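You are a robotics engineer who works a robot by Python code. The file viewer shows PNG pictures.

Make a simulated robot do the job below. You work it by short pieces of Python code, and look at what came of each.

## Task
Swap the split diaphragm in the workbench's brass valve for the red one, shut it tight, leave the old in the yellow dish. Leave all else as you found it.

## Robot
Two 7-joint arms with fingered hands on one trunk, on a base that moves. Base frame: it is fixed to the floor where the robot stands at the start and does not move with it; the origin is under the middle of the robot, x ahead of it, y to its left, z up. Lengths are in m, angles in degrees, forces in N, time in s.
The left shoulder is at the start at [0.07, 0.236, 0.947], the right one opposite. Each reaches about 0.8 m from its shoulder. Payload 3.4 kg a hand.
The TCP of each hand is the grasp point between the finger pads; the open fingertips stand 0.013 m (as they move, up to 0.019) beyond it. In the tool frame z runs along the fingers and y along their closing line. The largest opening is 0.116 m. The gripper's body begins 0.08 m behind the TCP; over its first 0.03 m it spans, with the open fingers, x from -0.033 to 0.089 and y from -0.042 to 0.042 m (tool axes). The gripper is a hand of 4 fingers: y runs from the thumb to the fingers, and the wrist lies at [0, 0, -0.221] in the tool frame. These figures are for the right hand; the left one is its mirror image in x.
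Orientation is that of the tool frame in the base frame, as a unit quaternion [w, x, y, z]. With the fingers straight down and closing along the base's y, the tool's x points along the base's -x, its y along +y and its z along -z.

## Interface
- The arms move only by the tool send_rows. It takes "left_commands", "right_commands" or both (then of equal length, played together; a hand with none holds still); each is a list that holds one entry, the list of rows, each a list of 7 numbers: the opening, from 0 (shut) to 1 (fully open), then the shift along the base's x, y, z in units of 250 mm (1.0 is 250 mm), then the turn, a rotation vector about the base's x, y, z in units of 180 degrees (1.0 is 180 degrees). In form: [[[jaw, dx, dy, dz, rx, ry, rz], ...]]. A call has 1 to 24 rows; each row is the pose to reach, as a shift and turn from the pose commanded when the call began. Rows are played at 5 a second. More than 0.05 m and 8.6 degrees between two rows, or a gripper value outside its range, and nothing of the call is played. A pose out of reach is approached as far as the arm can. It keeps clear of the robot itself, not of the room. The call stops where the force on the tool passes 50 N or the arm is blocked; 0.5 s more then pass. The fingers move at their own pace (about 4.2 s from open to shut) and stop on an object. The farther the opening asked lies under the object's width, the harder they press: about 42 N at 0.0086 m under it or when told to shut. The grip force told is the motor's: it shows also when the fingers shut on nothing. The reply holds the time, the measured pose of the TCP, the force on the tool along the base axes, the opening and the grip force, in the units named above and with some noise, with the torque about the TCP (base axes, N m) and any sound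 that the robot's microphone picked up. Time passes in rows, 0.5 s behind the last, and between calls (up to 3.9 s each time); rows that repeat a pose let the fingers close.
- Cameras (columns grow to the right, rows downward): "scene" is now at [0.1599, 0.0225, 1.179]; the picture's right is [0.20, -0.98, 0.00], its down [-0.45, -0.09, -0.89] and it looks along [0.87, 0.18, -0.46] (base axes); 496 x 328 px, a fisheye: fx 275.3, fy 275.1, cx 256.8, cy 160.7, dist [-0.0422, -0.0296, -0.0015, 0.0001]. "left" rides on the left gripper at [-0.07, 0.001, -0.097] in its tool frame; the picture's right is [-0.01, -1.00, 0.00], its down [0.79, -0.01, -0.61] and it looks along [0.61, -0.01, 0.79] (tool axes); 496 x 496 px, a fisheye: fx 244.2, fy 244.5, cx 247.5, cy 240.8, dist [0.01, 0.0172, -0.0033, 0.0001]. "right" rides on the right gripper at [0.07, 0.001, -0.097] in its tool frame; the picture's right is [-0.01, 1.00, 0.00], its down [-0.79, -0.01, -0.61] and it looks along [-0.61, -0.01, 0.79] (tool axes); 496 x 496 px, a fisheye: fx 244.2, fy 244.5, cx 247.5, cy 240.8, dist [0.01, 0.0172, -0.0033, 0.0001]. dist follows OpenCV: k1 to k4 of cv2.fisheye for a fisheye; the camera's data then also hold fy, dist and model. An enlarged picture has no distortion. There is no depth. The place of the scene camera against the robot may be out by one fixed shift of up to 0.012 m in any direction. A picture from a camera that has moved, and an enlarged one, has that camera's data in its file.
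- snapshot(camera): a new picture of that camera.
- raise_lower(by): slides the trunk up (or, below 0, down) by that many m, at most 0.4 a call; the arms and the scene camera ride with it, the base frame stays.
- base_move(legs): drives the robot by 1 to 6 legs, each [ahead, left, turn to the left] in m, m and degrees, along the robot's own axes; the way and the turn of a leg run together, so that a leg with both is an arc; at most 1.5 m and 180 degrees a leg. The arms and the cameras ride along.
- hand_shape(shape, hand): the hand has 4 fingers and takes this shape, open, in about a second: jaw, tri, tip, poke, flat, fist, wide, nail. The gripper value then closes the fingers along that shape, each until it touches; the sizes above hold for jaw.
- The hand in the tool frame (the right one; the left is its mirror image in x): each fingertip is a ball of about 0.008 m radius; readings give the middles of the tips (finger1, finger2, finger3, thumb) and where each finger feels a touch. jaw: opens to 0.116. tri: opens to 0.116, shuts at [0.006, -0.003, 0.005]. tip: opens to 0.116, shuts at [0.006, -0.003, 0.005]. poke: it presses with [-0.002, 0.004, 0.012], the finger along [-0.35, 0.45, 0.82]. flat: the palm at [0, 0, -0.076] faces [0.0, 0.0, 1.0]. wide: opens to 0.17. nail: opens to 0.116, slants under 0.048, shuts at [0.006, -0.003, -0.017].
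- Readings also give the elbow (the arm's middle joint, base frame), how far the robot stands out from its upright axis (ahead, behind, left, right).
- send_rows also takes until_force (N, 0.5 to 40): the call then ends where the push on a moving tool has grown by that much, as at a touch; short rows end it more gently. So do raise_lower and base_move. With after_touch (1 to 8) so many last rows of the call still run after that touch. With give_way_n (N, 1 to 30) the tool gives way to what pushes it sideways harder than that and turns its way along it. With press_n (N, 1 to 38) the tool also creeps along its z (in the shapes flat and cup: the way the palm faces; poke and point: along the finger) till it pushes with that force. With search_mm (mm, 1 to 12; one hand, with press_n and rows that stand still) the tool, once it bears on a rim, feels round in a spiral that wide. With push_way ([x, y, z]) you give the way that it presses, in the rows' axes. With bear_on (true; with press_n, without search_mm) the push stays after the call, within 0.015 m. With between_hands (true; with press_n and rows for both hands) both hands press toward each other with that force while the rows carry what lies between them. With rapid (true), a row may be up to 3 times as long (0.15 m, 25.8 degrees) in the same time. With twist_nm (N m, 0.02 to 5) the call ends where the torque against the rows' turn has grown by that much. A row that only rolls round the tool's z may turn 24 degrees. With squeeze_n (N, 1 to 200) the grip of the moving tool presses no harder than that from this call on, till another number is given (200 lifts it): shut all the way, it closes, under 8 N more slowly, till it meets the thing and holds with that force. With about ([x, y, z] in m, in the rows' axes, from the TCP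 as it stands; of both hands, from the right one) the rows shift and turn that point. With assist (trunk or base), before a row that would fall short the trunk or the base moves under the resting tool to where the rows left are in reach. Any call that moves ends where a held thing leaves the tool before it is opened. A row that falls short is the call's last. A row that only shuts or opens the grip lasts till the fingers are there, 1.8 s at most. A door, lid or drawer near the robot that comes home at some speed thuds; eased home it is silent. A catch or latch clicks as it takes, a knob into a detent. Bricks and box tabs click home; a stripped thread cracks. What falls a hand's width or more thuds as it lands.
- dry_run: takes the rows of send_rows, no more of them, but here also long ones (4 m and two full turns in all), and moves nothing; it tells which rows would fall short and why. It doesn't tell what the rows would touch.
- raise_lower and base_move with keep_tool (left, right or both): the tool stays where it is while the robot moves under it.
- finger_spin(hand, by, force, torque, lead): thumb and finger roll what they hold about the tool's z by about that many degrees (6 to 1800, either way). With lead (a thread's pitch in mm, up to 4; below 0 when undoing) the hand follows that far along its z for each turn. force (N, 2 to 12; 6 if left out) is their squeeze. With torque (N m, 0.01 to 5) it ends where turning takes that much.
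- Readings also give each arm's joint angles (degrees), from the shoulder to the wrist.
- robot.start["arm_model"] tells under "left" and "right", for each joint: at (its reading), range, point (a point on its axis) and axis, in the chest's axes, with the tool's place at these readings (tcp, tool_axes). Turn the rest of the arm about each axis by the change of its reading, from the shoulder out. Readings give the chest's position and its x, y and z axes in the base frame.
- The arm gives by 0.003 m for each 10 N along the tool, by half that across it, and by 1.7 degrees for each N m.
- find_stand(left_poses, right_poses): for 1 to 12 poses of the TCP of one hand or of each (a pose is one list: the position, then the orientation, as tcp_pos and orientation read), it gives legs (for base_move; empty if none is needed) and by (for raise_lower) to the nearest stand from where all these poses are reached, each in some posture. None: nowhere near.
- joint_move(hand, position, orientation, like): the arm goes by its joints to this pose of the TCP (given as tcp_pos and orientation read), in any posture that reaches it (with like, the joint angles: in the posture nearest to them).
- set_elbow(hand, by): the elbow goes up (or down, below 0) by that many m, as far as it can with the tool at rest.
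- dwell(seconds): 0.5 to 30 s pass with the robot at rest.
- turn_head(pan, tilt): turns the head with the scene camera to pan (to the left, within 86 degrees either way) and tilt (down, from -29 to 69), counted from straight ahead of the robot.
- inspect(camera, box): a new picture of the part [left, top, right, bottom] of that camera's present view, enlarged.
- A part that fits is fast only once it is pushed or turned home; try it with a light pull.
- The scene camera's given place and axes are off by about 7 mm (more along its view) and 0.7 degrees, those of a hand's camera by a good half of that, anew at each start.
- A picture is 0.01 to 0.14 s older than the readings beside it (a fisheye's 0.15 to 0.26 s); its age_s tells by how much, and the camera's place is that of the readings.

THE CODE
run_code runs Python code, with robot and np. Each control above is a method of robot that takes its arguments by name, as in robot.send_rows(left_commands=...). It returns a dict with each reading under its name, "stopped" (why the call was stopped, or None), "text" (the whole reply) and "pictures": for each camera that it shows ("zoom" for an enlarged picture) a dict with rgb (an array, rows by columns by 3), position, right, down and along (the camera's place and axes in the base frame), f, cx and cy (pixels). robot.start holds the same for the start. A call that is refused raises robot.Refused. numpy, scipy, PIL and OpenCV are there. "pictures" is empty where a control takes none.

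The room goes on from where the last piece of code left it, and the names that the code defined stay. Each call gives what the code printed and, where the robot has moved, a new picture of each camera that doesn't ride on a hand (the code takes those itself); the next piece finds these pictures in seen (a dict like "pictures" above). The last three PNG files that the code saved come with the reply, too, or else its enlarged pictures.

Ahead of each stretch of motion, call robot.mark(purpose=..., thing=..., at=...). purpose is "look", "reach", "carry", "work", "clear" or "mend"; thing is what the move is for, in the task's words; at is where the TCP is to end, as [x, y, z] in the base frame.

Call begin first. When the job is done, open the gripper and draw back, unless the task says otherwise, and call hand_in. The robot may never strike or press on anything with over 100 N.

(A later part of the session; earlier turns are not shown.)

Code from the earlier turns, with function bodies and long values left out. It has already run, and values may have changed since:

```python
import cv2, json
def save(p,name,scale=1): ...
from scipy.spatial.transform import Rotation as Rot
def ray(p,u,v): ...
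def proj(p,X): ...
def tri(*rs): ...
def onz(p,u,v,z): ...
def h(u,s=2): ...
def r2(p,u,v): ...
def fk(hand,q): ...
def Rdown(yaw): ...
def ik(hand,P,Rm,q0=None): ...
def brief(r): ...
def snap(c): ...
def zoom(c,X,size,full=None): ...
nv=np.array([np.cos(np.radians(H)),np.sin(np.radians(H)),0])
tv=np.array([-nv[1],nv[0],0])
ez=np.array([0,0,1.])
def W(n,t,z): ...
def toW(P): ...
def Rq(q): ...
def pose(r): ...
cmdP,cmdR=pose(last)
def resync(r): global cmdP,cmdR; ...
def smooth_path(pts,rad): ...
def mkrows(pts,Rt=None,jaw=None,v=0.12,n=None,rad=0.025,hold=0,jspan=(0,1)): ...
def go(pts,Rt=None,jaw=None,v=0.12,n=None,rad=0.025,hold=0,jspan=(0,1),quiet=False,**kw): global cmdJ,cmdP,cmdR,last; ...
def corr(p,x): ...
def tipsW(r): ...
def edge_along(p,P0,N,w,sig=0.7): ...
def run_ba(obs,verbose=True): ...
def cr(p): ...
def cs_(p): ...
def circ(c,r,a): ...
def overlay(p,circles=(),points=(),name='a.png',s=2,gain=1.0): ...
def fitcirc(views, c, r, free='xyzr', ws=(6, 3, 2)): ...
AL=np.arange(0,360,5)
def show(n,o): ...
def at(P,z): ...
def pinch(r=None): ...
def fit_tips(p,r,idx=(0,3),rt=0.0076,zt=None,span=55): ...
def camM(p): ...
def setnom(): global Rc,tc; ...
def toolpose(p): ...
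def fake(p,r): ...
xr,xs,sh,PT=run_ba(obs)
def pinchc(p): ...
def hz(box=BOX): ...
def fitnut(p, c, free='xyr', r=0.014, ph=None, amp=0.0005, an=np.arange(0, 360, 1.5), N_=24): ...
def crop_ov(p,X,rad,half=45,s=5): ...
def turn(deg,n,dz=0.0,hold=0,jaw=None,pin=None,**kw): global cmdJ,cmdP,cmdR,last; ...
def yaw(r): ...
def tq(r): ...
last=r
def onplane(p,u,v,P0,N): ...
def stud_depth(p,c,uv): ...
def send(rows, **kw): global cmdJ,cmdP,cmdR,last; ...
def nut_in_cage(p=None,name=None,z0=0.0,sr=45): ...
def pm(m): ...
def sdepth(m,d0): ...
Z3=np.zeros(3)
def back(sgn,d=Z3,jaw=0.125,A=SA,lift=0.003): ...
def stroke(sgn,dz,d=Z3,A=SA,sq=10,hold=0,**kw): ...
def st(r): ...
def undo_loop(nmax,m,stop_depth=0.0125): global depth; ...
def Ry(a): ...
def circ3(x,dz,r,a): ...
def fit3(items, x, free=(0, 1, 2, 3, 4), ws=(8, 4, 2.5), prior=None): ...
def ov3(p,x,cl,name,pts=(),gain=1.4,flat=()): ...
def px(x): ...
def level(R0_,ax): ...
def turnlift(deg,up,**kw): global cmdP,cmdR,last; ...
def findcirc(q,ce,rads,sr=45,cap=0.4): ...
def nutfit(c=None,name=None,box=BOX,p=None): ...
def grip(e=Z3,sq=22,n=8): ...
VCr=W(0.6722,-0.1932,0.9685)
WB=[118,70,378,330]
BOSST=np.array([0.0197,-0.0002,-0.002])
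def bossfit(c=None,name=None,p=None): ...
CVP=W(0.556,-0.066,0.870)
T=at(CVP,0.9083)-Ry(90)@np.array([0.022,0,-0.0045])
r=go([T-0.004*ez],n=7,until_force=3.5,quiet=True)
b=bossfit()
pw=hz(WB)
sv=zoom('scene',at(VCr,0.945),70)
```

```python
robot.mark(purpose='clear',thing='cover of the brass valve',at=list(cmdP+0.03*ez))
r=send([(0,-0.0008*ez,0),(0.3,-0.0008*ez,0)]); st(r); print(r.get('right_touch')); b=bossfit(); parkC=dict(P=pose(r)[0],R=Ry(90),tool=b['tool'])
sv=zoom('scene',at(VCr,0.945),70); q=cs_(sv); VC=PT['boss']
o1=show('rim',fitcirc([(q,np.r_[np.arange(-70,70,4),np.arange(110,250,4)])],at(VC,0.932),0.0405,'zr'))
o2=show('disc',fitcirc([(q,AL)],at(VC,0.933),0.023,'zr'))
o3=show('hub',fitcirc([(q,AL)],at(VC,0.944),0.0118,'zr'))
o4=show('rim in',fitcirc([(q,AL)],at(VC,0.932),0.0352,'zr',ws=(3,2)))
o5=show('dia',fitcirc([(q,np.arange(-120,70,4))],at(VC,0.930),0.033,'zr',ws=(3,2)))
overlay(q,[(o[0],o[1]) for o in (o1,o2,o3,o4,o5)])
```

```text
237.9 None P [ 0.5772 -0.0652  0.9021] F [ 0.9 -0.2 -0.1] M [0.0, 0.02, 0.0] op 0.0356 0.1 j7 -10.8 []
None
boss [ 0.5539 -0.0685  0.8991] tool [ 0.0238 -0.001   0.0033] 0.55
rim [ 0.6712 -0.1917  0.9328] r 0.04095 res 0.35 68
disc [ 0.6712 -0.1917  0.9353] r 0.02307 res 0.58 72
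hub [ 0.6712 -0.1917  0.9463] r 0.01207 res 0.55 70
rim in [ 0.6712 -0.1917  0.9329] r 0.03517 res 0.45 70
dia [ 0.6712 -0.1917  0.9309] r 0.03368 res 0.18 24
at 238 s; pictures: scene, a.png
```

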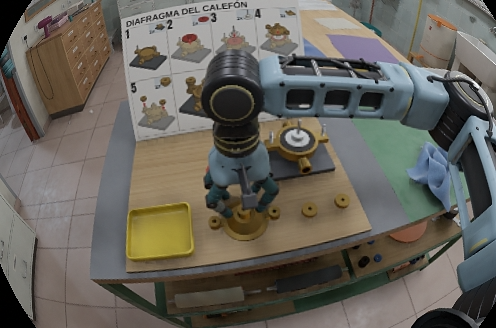

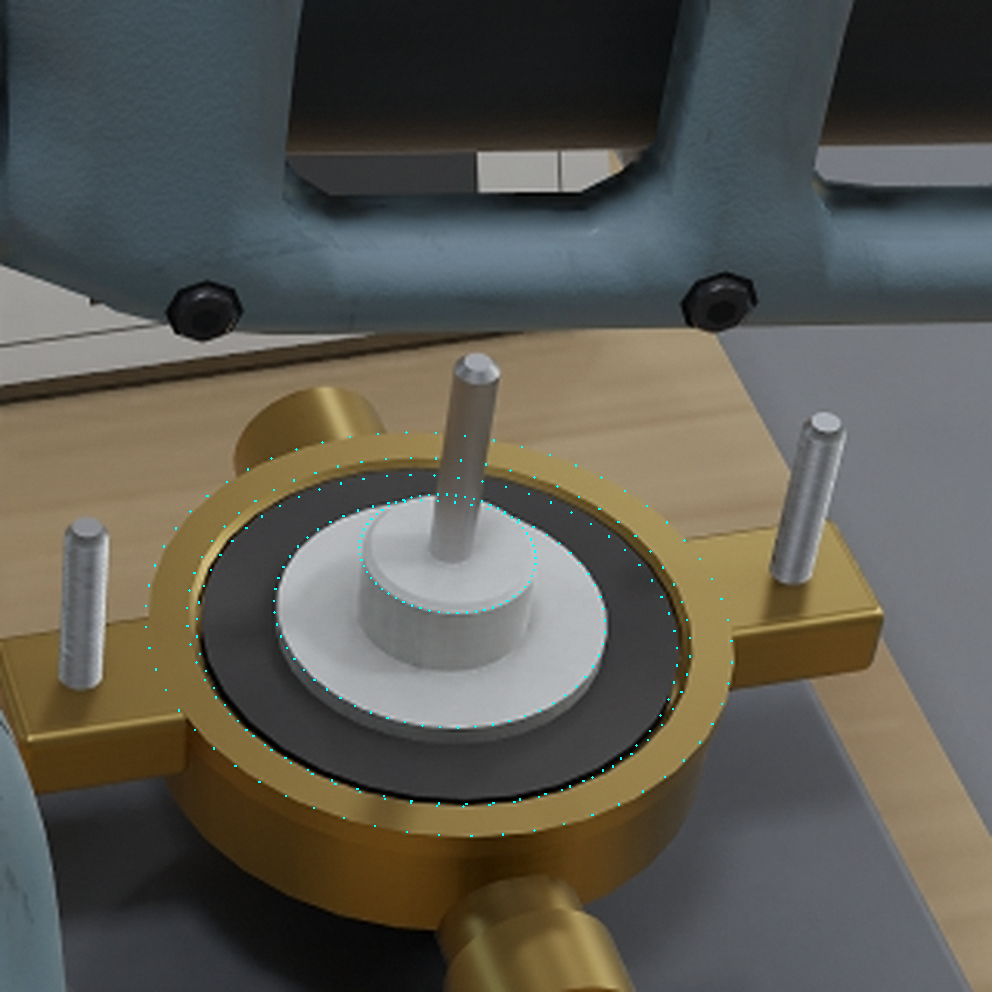

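```python
q=cr(b['p']);P,Rm=toolpose(b['p'])
o=show('boss',fitcirc([(q,AL)],P+Rm@np.array([0.0215,-0.0005,-0.005]),0.011,'xyz',ws=(10,5,2))); print(Rm.T@(o[0]-P)); parkC['tool']=Rm.T@(o[0]-P)
overlay(q,[(o[0],0.011),(o[0]-0.016*ez,0.018)],gain=1.4)
```

```text
boss [ 0.5567 -0.068   0.9074] r 0.011 res 0.13 66
[ 0.0211 -0.0005 -0.005 ]
at 238 s; pictures: a.png
```

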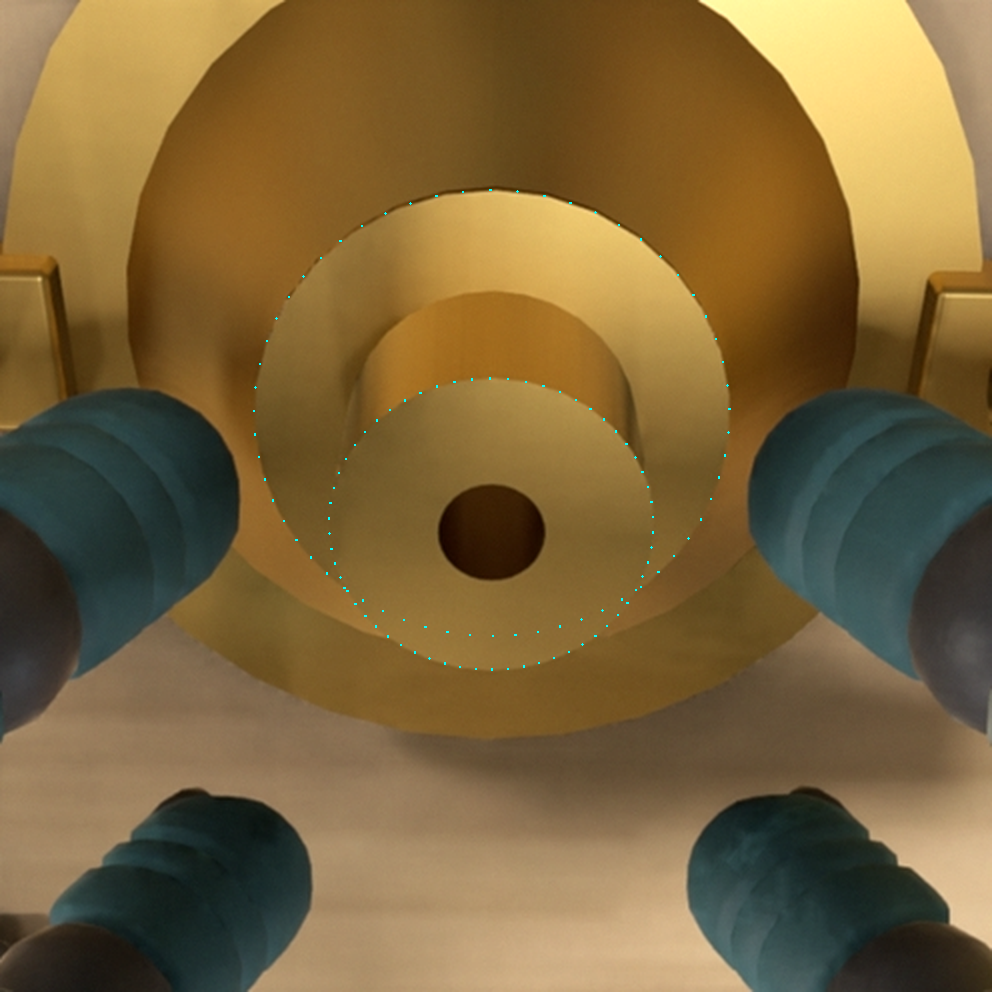

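```python
PC=np.array([0.0197,-0.0002,0.0045])
def Rtilt(yw,th): return Ry(yw)@Rot.from_euler('y',-th,degrees=True).as_matrix()
Rk=Rtilt(111,8); print('second pair higher by',(Rk@np.array([-0.038,0,0]))[2])
assert (Rk@np.array([-0.038,0,0]))[2]>0
VCr=W(0.6719,-0.1933,0.9293)
resync(last)
T=at(VCr,0.9405)-Rk@PC
robot.mark(purpose='reach',thing='plate with pin in the brass valve',at=list(T))
r=go([at(cmdP,1.01),at(T,1.02),T+0.025*ez],Rt=Rk,rad=0.05,hold=2,quiet=True,jaw=0.29,jspan=(0.4,1)); st(r)
MB=[158,90,338,270]
def valvefit(p,c=None,extra=()):
    q=cr(p);P,Rm=toolpose(p)
    c=findcirc(q,VCr if c is None else c,[0.0405,0.035],sr=25)
    x,e=fit3([(q,0,0.0405,np.r_[np.arange(-70,70,2),np.arange(110,250,2)]),(q,0,0.035,np.arange(0,360,2))],np.r_[c,0,0],free=(0,1,2),ws=(5,3,2))
    print('rim',toW(x[:3]),e,'from pinch',toW(x[:3]-P-Rm@PC))
    return dict(c=x[:3],P=P,Rm=Rm,p=p,q=q,off=x[:3]-P-Rm@PC)
v=valvefit(hz(MB)); ref_plate=v
o2=show('disc',fitcirc([(v['q'],AL)],v['c']+0.0025*ez,0.023,'xyr'))
overlay(v['q'],[(v['c'],0.0405),(v['c'],0.035),(o2[0],o2[1]),(o2[0]+0.011*ez,0.012)],[at(o2[0],v['c'][2]+0.0467)])
```

```text
second pair higher by 0.005288577836482487
240.8 None P [ 0.6902 -0.1882  0.9738] F [ 0.  -0.1 -0.3] M [0.01, 0.01, 0.03] op 0.0339 0.0 j7 -58.8 []
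rim [ 0.6714 -0.1953  0.9293] 0.5 from pinch [-0.0004  0.0006 -0.0377]
disc [ 0.6713 -0.1953  0.9318] r 0.02285 res 0.11 69
at 241 s; pictures: scene, a.png
```

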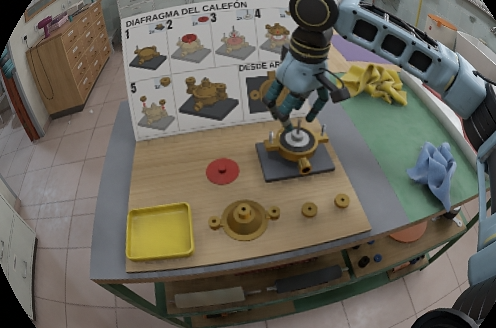

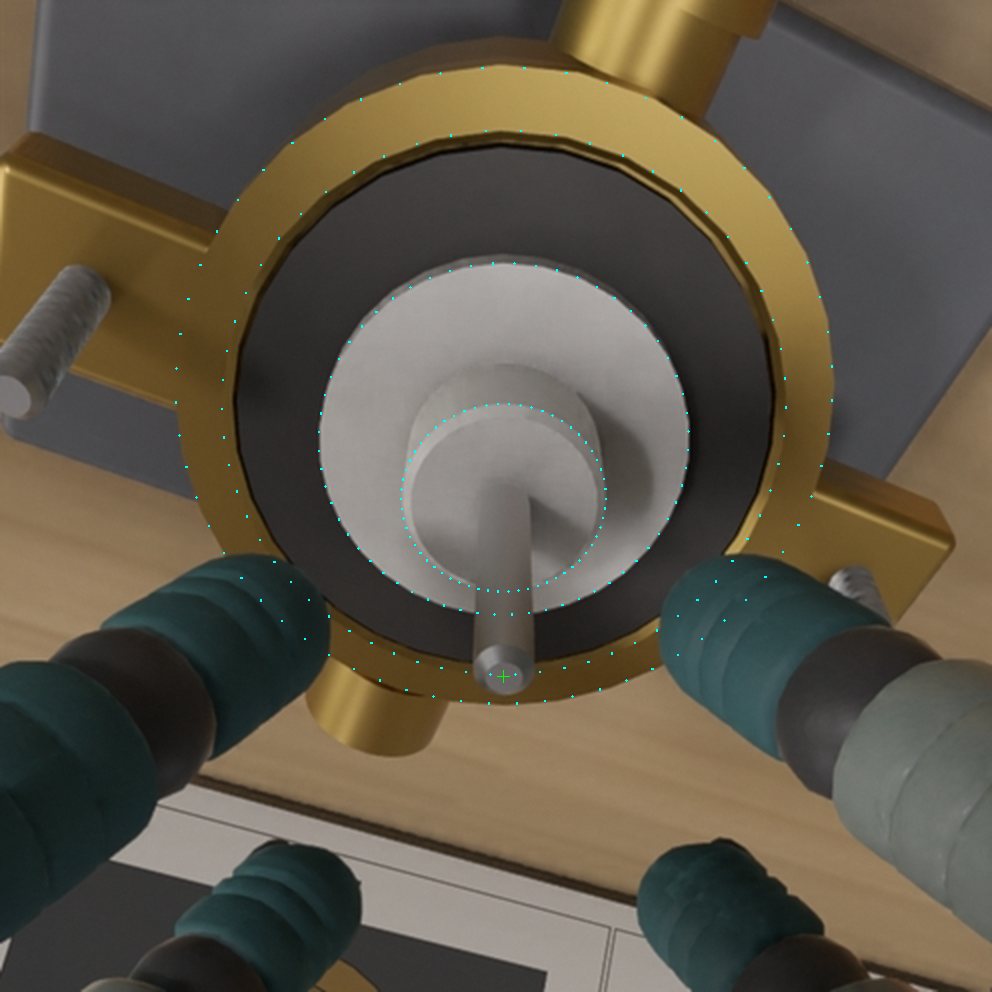

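```python
r=go([cmdP+v['off']+0.0118*ez],n=5,hold=2,quiet=True); st(r); print(r.get('right_touch'))
MB2=[148,90,348,290]
v=valvefit(hz(MB2)); ref_plate2=v
e=v['off']+0.0112*ez; print(toW(e))
def platefit(p,c=None,name=None,x0=None):
    q=cr(p);P,Rm=toolpose(p)
    if x0 is None:
        c=findcirc(q,P+Rm@PC-0.0087*ez if c is None else c,[0.0229],sr=25); x0=np.r_[c,0,0]
    x,e=fit3([(q,0,0.0229,np.arange(0,360,3))],x0,free=(0,1,2),ws=(6,3))
    c2=findcirc(q,circ3(x,0.0442,0,[0])[0],[0.0017],sr=35)
    c2=fitcirc([(q,np.arange(0,360,10))],c2,0.0017,'xy',ws=(2,1.5))[0]
    dd=c2-x[:3]; x[3]=-(dd@tv)/0.0442; x[4]=(dd@nv)/0.0442
    x,e=fit3([(q,0,0.0229,np.arange(0,360,3)),(q,0.0442,0.0017,np.arange(0,360,10))],x,ws=(3,2))
    print('plate',px(x),e,'from pinch',toW(x[:3]-P-Rm@PC))
    if name: ov3(q,x,[(0,.0229),(.011,.012),(.0442,.0017)],name,gain=1.1)
    return dict(x=x,P=P,Rm=Rm,q=q,p=p,off=x[:3]-P-Rm@PC)
pl=platefit(v['p'],name='a.png')
```

```text
242.3 None P [ 0.6891 -0.1872  0.9474] F [-0.1  0.1 -0.1] M [-0.02, 0.01, -0.03] op 0.0339 0.1 j7 -58.1 []
None
rim [ 0.6708 -0.1962  0.9299] 0.4 from pinch [-0.0004 -0.0006 -0.0105]
[-0.0004 -0.0006  0.0007]
plate (array([ 0.6715, -0.1958,  0.9307]), array([-0.7, -2.2])) 0.57 from pinch [ 0.0003 -0.0002 -0.0097]
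at 242 s; pictures: scene, a.png
```

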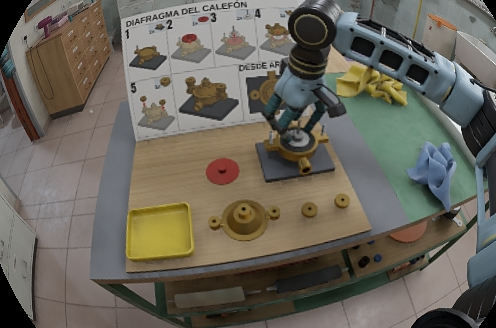

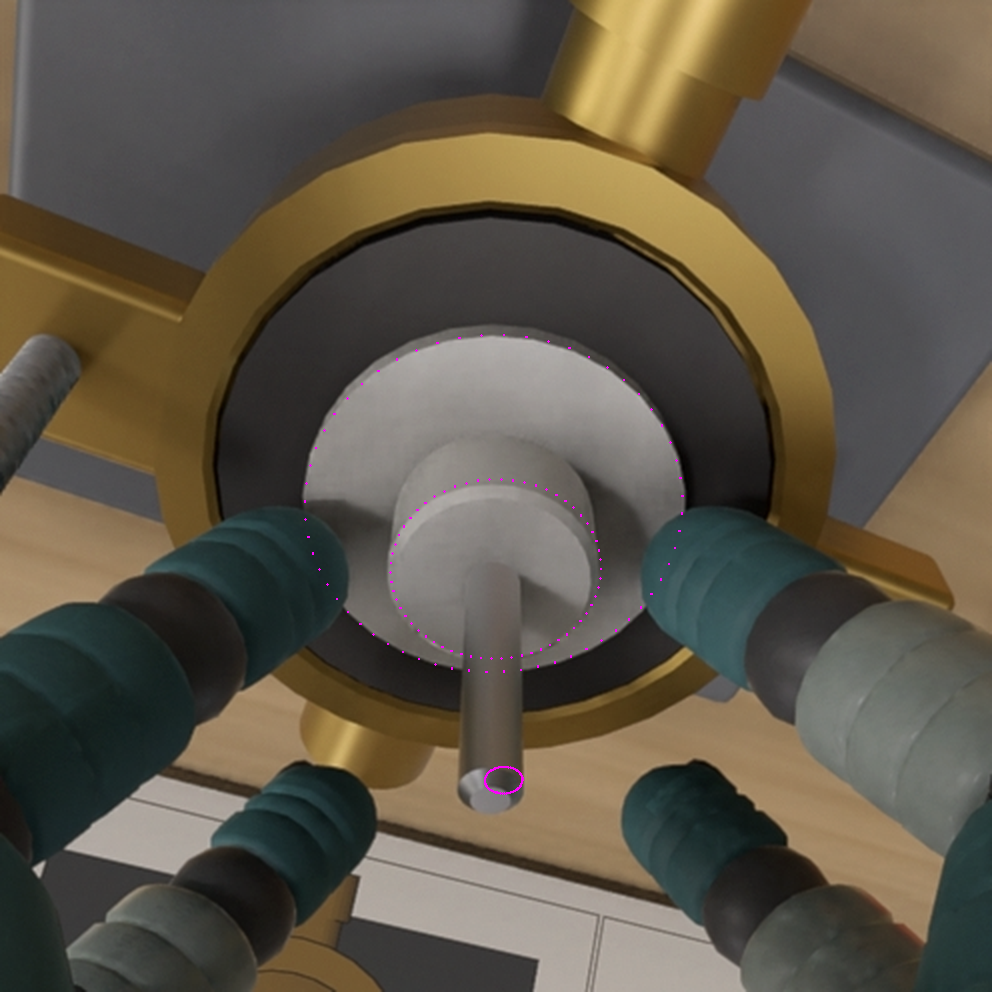

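```python
def platefit(p,c=None,name=None,x0=None):
    q=cr(p);P,Rm=toolpose(p)
    if x0 is None:
        c=findcirc(q,P+Rm@PC-0.0087*ez if c is None else c,[0.0229],sr=25); x0=np.r_[c,0,0]
    x,e=fit3([(q,0,0.0229,np.arange(0,360,3))],x0,free=(0,1,2),ws=(6,3,2))
    x,e=fit3([(q,0,0.0229,np.arange(0,360,3))],x,ws=(3,2))
    c2=circ3(x,0.0442,0,[0])[0]
    c2=findcirc(q,c2,[0.0017],sr=7)
    c2=fitcirc([(q,np.arange(0,360,10))],c2,0.0017,'xy',ws=(2,1.5))[0]
    x1=x.copy()
    dd=c2-x[:3]; x[3]=-(dd@tv)/0.0442; x[4]=(dd@nv)/0.0442
    x,e=fit3([(q,0,0.0229,np.arange(0,360,3)),(q,0.0442,0.0017,np.arange(0,360,10))],x,ws=(3,2))
    print('plate',px(x),e,'from pinch',toW(x[:3]-P-Rm@PC),'(disc only',np.degrees(x1[3:]).round(1),')')
    if name: ov3(q,x,[(0,.0229),(.011,.012),(.0442,.0017)],name,gain=1.1)
    return dict(x=x,P=P,Rm=Rm,q=q,p=p,off=x[:3]-P-Rm@PC)
pl=platefit(v['p'])
r=grip(Z3,11,1); st(r)
if r['right_finger_force']<8: r=grip(Z3,11,3); st(r)
print(r.get('right_touch')); pl=platefit(hz(MB2)); plate_seat=dict(P=pose(r)[0],off=pl['off'])
PLP=W(0.680,0.040,0.870); T=at(PLP,0.8815)-Rk@PC
robot.mark(purpose='carry',thing='plate with pin of the brass valve',at=list(T))
r=go([cmdP+0.036*ez],n=7,hold=1,quiet=True); st(r)
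p=hz(MB2); pl=platefit(p,name='a.png'); save(zoom('scene',at(VCr,0.95),80),'b.png',2)
```

```text
plate (array([ 0.6715, -0.1958,  0.9307]), array([-0.7, -2.2])) 0.62 from pinch [ 0.0003 -0.0002 -0.0097] (disc only [0.  0.1] )
244.8 None P [ 0.6893 -0.1871  0.9475] F [ 0.1 -0.2  0.4] M [-0.01, 0.02, 0.0] op 0.0127 11.7 j7 -58.1 []
[[0.0203, 0.0143, 0.0041], None, None, [0.019, -0.0109, 0.0042]]
plate (array([ 0.6701, -0.1949,  0.9329]), array([-0.3,  0.2])) 0.3 from pinch [-0.0011  0.0007 -0.0076] (disc only [-0.1 -0.1] )
246.6 None P [ 0.6896 -0.1882  0.9835] F [-0.2 -0.6 -0.7] M [0.0, 0.06, 0.05] op 0.0127 11.3 j7 -58.9 []
plate (array([ 0.671 , -0.1955,  0.9666]), array([1., 1.])) 0.59 from pinch [-0.0009  0.0009 -0.0107] (disc only [-0.6  0. ] )
at 247 s; pictures: scene, a.png, b.png
```

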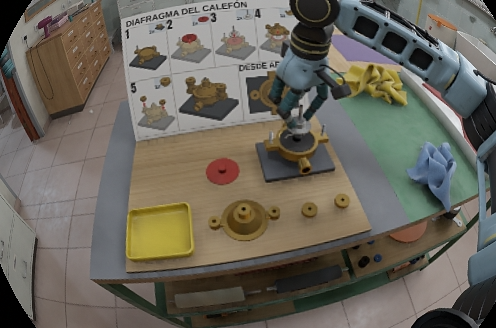

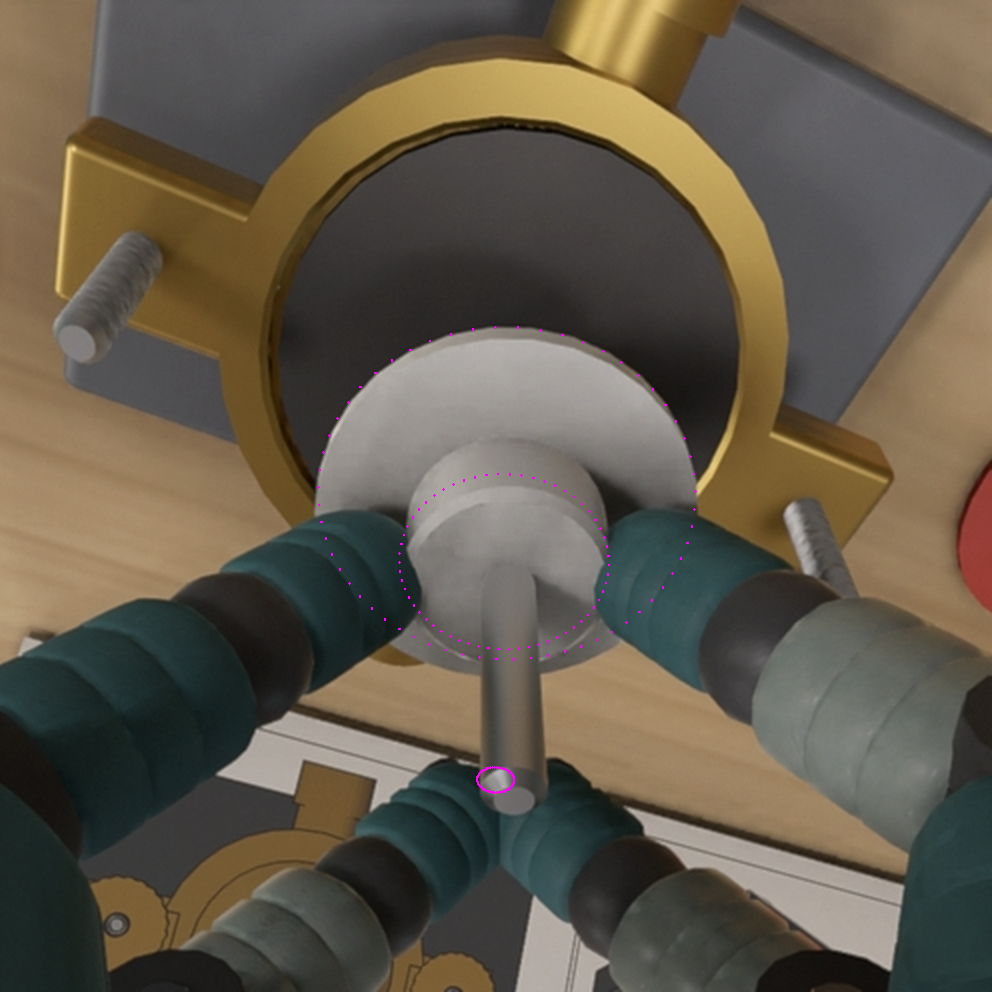

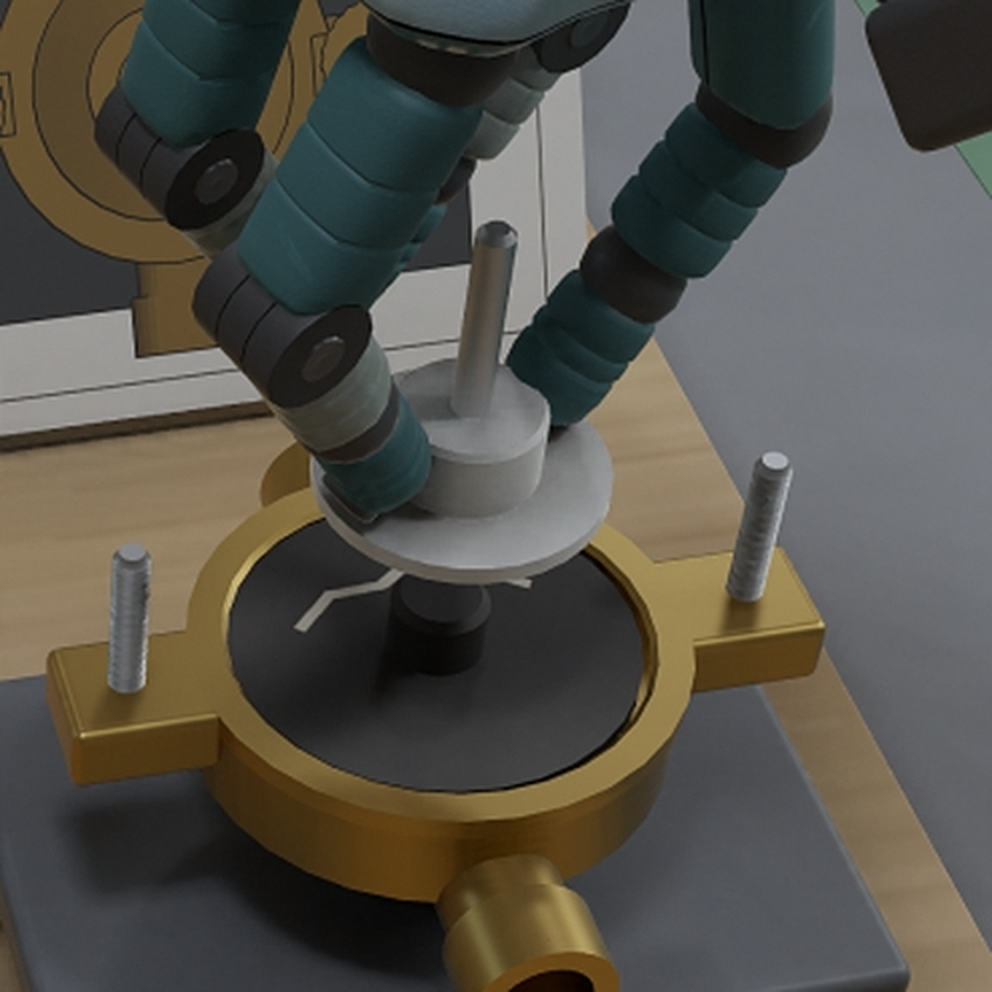

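```python
T=at(PLP,0.8807)-Rk@PC
r=go([cmdP+0.012*ez,at(T,cmdP[2]+0.012),T+0.008*ez],v=0.11,rad=0.06,quiet=True); st(r)
r=go([T-0.003*ez],n=7,until_force=1.8,quiet=True); st(r)
p=hz(MB2); pl=platefit(p,name='a.png'); save(zoom('scene',at(PLP,0.89),70),'b.png',2)
```

```text
250.8 None P [0.6972 0.0456 0.8981] F [-0.1  0.4 -0.9] M [-0.02, -0.01, 0.01] op 0.0127 10.9 j7 -44.6 []
252.8 stopped in row 7 (right hand): the force on the tool changed by as much as was asked; the commanded pose now lies on the row's line, as far along as the tool got P [0.6976 0.0461 0.888 ] F [ 0.5 -0.2 -0.2] M [-0.02, 0.02, -0.01] op 0.0127 10.6 j7 -44.6 []
plate (array([0.6784, 0.0387, 0.8729]), array([ 2.1, -1.5])) 0.67 from pinch [-0.0007  0.0007 -0.0083] (disc only [-0.4 -0.3] )
at 253 s; pictures: scene, a.png, b.png
```

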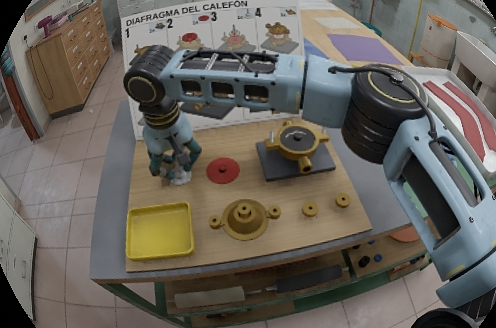

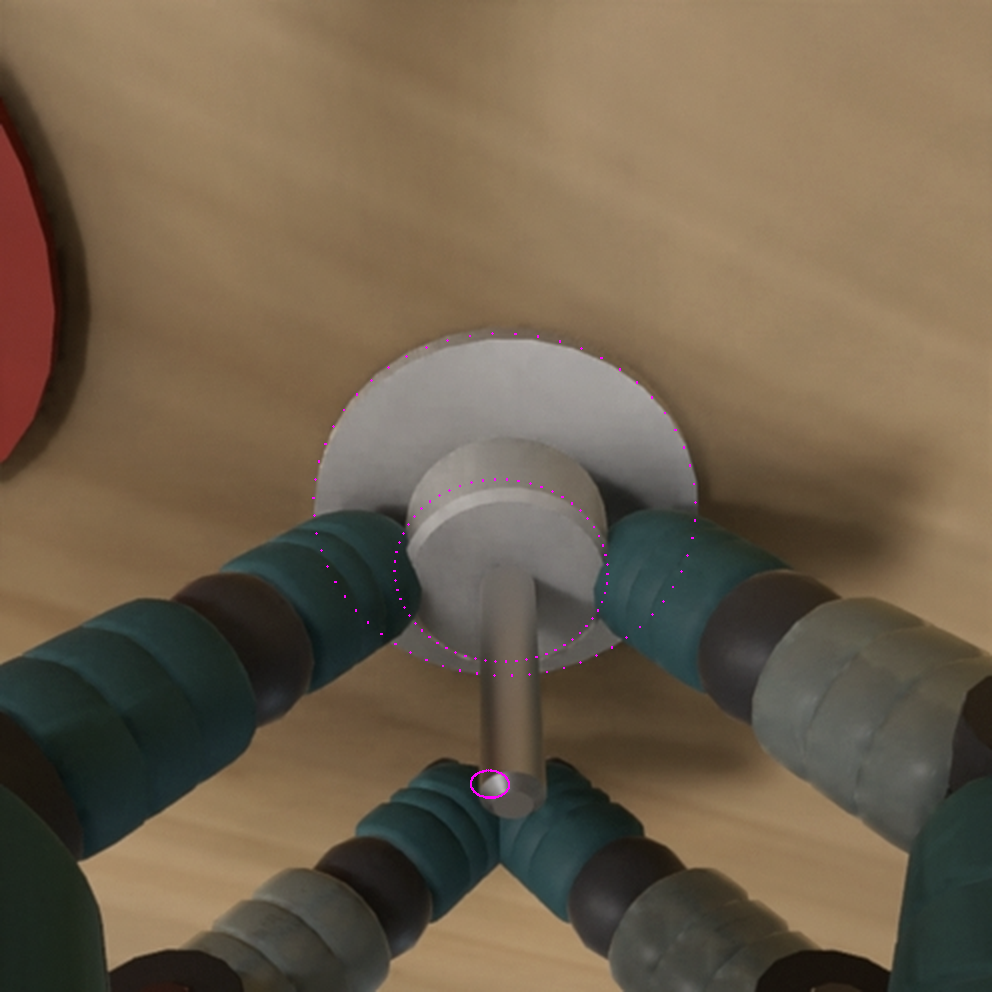

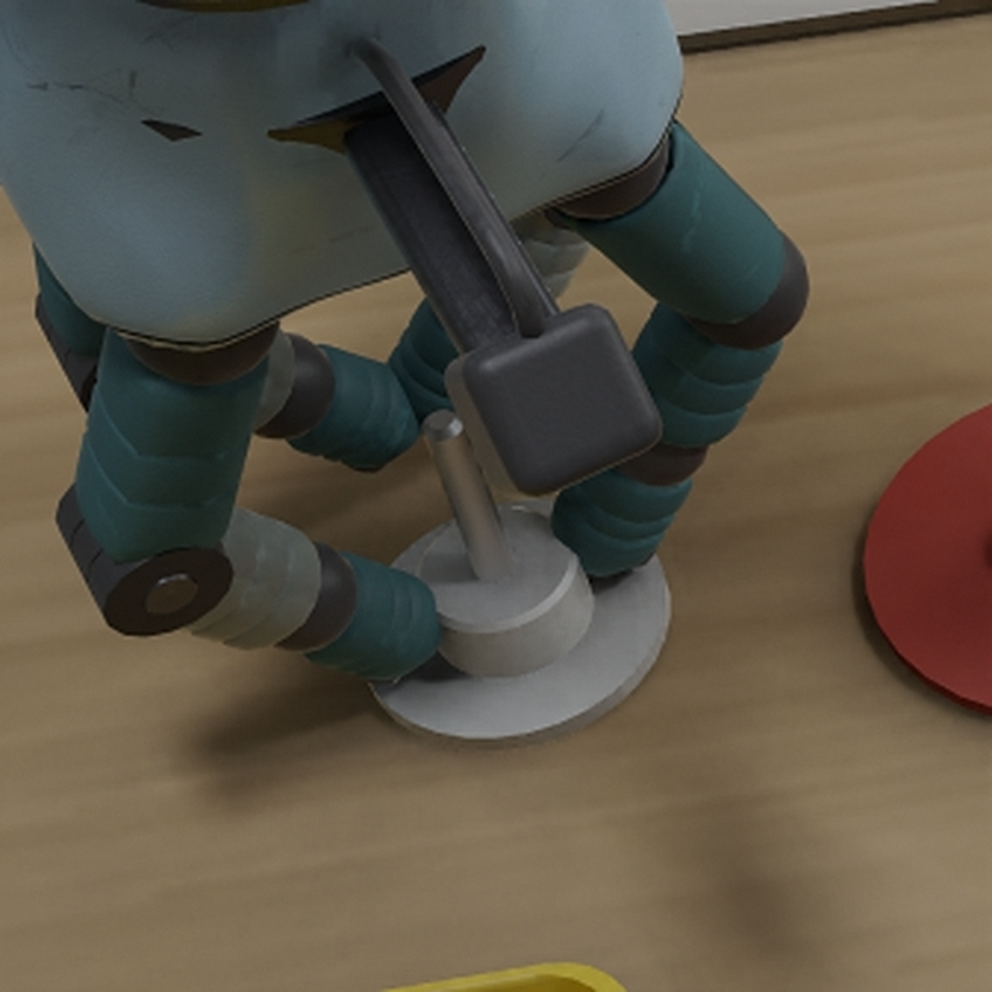

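```python
robot.mark(purpose='clear',thing='plate with pin of the brass valve',at=list(cmdP+0.06*ez))
r=send([(0.29,Z3,0)]); st(r); print(r.get('right_touch')); pl=platefit(hz(MB2)); parkP=dict(P=pose(r)[0],R=Rk,off=pl['off'])
assert r['right_opening']>0.031
T=at(VCr,0.9293+0.0075)-Rk@PC
robot.mark(purpose='reach',thing='split diaphragm',at=list(T))
r=go([at(cmdP,0.995),at(T,0.995),T+0.02*ez],rad=0.05,hold=2,quiet=True,jaw=0.215,jspan=(0.4,1)); st(r)
v=valvefit(hz(MB)); ref_old=v; q=v['q']
o5=show('dia',fitcirc([(q,AL)],v['c']-0.001*ez,0.033,'xyr',ws=(3,2)))
overlay(q,[(v['c'],0.0405),(o5[0],o5[1]),(o5[0],0.0075),(o5[0]+0.009*ez,0.0075),(o5[0]+0.0105*ez,0.006)],gain=2.0)
```

```text
254.1 None P [0.6972 0.045  0.8877] F [-0.1 -0.3  0. ] M [-0.02, -0.04, 0.01] op 0.0337 0.1 j7 -44.5 []
None
plate (array([0.6793, 0.0387, 0.8713]), array([ 1.4, -1.1])) 0.53 from pinch [-0.0001  0.0018 -0.0088] (disc only [0.1 0.1] )
258.4 None P [ 0.6884 -0.1869  0.9628] F [-0.2 -0.1  0.1] M [0.01, -0.02, 0.01] op 0.025 0.1 j7 -58.5 []
rim [ 0.671  -0.195   0.9307] 0.49 from pinch [ 0.0001  0.0005 -0.0257]
dia [ 0.6708 -0.1942  0.9297] r 0.03324 res 0.24 69
at 258 s; pictures: scene, a.png
```

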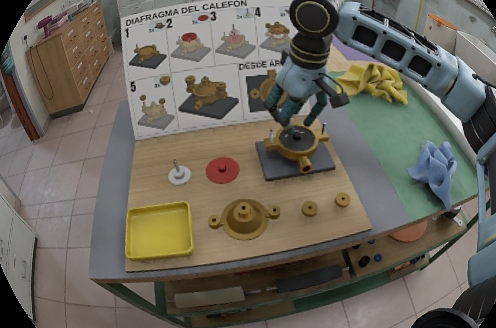

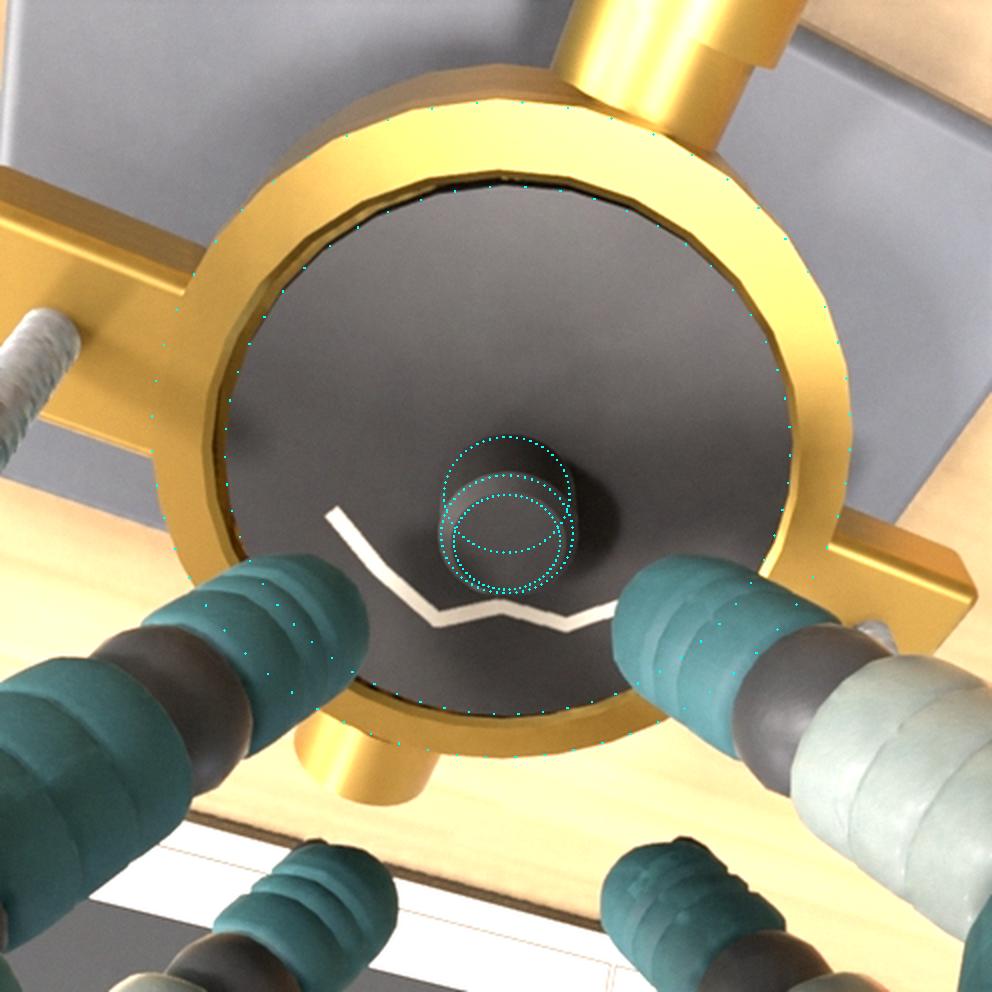

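```python
def diafit(p,c=None,name=None,gain=1.5,tilt=True):
    q=cr(p);P,Rm=toolpose(p)
    c=findcirc(q,P+Rm@PC-0.0075*ez if c is None else c,[0.0332],sr=14)
    x,e=fit3([(q,0,0.0332,np.arange(0,360,2))],np.r_[c,0,0],free=(0,1,2,3,4) if tilt else (0,1,2),ws=(4,3,2))
    print('dia',px(x),e,'from pinch',toW(x[:3]-P-Rm@PC))
    if name: ov3(q,x,[(0,.0332),(0,.008),(.0105,.0065)],name,gain=gain)
    return dict(x=x,P=P,Rm=Rm,q=q,p=p,off=x[:3]-P-Rm@PC)
d=o5[0]-(v['P']+v['Rm']@PC)+0.0078*ez
r=go([cmdP+d],n=6,hold=2,quiet=True,until_force=2); st(r); print(r.get('right_touch'))
v=valvefit(hz(MB2)); q=v['q']
o5=show('dia',fitcirc([(q,AL)],v['c']-0.001*ez,0.0332,'xy',ws=(3,2))); print(toW(o5[0]-(v['P']+v['Rm']@PC)))
overlay(q,[(v['c'],0.0405),(o5[0],o5[1]),(o5[0],0.008),(o5[0]+0.0105*ez,0.0065)],[v['P']+v['Rm']@PC],gain=2.0)
```

```text
260.2 None P [ 0.6886 -0.1856  0.9444] F [-0.1 -0.1  0.6] M [-0.02, -0.01, -0.03] op 0.0251 0.0 j7 -58.1 []
[None, None, None, [0.024, -0.0215, 0.0133]]
rim [ 0.6728 -0.1923  0.9283] 0.86 from pinch [ 0.0012  0.0009 -0.0112]
dia [ 0.674  -0.1921  0.9273] r 0.0332 res 0.44 34
[ 0.0024  0.0012 -0.0122]
at 260 s; pictures: scene, a.png
```

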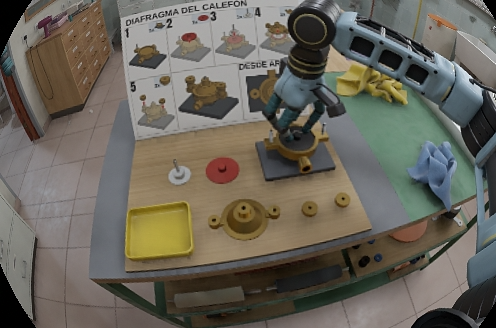

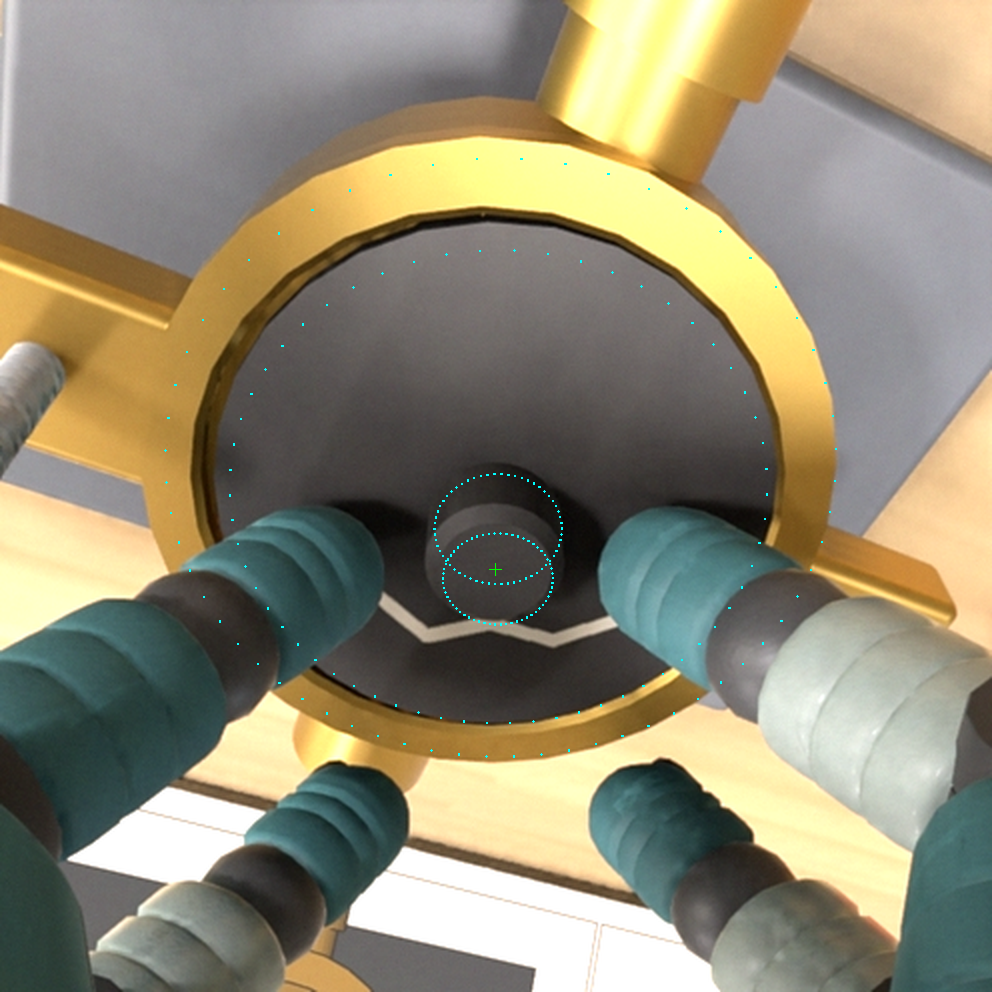

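```python
def findcirc3(q,ce,cl,sr=25,zs=(-.004,-.003,-.002,-.001,0,.001,.002,.003,.004),cap=0.4):
    g=np.log(cv2.GaussianBlur(np.array(q['rgb']).astype(np.float32),(0,0),1.2)+10)
    gx=cv2.Sobel(g,cv2.CV_32F,1,0);gy=cv2.Sobel(g,cv2.CV_32F,0,1)
    a=np.arange(0,360,6.); du,dv=np.meshgrid(np.arange(-sr,sr+1),np.arange(-sr,sr+1)); best=None; o=np.array(q['position'])
    for dz in zs:
        c=o+(ce-o)*(ce[2]+dz-o[2])/(ce[2]-o[2]); uv0=proj(q,c)[0]; sc=0
        for z_,r_ in cl:
            E=proj(q,circ(c+z_*ez,r_,a)); T=proj(q,circ(c+z_*ez,r_,a+1))-E; N=np.c_[T[:,1],-T[:,0]];N/=np.linalg.norm(N,axis=1)[:,None]
            U=(np.round(E[:,0]).astype(int)+du[...,None]).clip(0,495);Vv=(np.round(E[:,1]).astype(int)+dv[...,None]).clip(0,495)
            sc=sc+np.minimum(abs(gx[Vv,U]*N[:,0,None]+gy[Vv,U]*N[:,1,None]).mean(3),cap).mean(2)
        k=np.unravel_index(np.argmax(sc),sc.shape)
        if best is None or sc[k]>best[0]: best=(sc[k],onz(q,uv0[0]+du[k],uv0[1]+dv[k],c[2]))
    return best[1]
def valvefit(p,c=None):
    q=cr(p);P,Rm=toolpose(p)
    c=findcirc3(q,VCr+0.001*ez if c is None else c,[(0,0.0405),(0,0.035)],sr=22)
    c=findcirc3(q,c,[(0,0.0405),(0,0.035)],sr=5,zs=np.arange(-.003,.0031,.001))
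    x,e=fit3([(q,0,0.0405,np.r_[np.arange(-70,70,2),np.arange(110,250,2)]),(q,0,0.035,np.arange(0,360,2))],np.r_[c,0,0],free=(0,1,2),ws=(4,3,2))
    print('rim',toW(x[:3]),e,'from pinch',toW(x[:3]-P-Rm@PC))
    return dict(c=x[:3],P=P,Rm=Rm,p=p,q=q,off=x[:3]-P-Rm@PC)
v=valvefit(v['p']); q=v['q']
o5=show('dia',fitcirc([(q,AL)],v['c']-0.001*ez,0.0332,'xy',ws=(3,2))); print(toW(o5[0]-(v['P']+v['Rm']@PC)))
overlay(q,[(v['c'],0.0405),(o5[0],o5[1]),(o5[0],0.008),(o5[0]+0.0105*ez,0.0065)],[v['P']+v['Rm']@PC],gain=2.0)
```

```text
rim [ 0.6711 -0.1946  0.9317] 0.4 from pinch [-0.0005 -0.0013 -0.0078]
dia [ 0.6708 -0.1938  0.9307] r 0.0332 res 0.36 69
[-0.0008 -0.0006 -0.0088]
at 260 s; pictures: a.png
```

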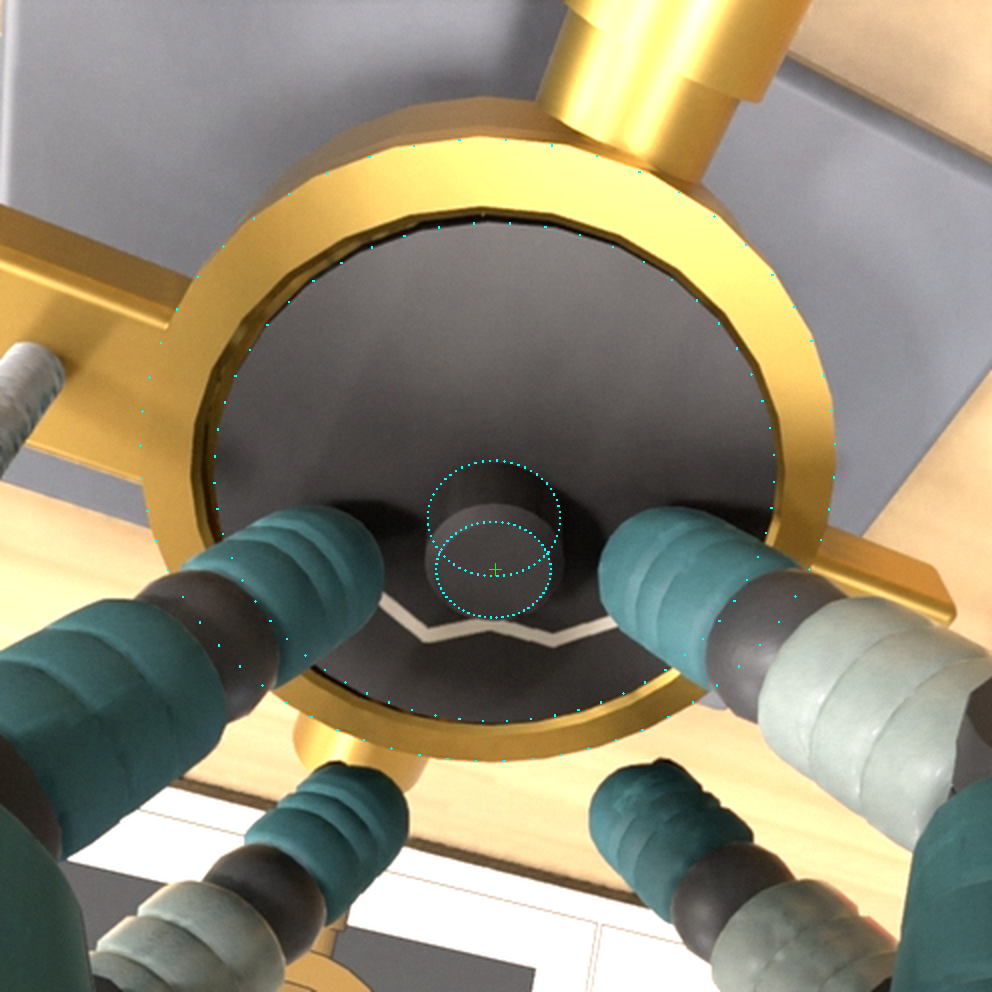

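```python
e=W(-0.0005,-0.0003,-0.0015)
r=send([(0.215,e,0),(0,e,0)],squeeze_n=9); st(r)
if r['right_finger_force']<6: r=grip(Z3,9,3); st(r)
print(r.get('right_touch'),r['right_fingertips'])
DISH=W(0.553,0.088,0.873)
robot.mark(purpose='carry',thing='split diaphragm',at=list(at(DISH,0.885)-Rk@PC))
r=go([cmdP+0.012*ez],n=5,hold=1,quiet=True); st(r); print(r.get('right_touch'))
p=hz(MB2); df=diafit(p,name='a.png'); save(zoom('scene',at(VCr,0.95),80),'b.png',2)
```

```text
262.0 None P [ 0.6891 -0.1867  0.9448] F [ 0.6 -1.4  2.7] M [-0.03, 0.02, 0.01] op 0.0071 9.2 j7 -58.2 []
[[0.0207, 0.0101, 0.0056], None, None, [0.0204, -0.0075, 0.006]] [[0.0191, 0.0144, 0.0037], [-0.0191, 0.0051, 0.0038], [-0.0185, -0.0062, 0.0034], [0.0191, -0.0124, 0.0041]]
263.5 stopped in row 6 (right hand): the held thing left the tool; the commanded pose is now the measured one P [ 0.689  -0.1852  0.9556] F [-0.3 -0.2  1.1] M [0.0, 0.0, 0.01] op 0.0009 0.0 j7 -58.2 []
None
dia (array([ 0.6697, -0.1938,  0.9373]), array([ 2.5, -4.4])) 0.55 from pinch [-0.0016 -0.0007 -0.0104]
at 263 s; pictures: scene, a.png, b.png
```

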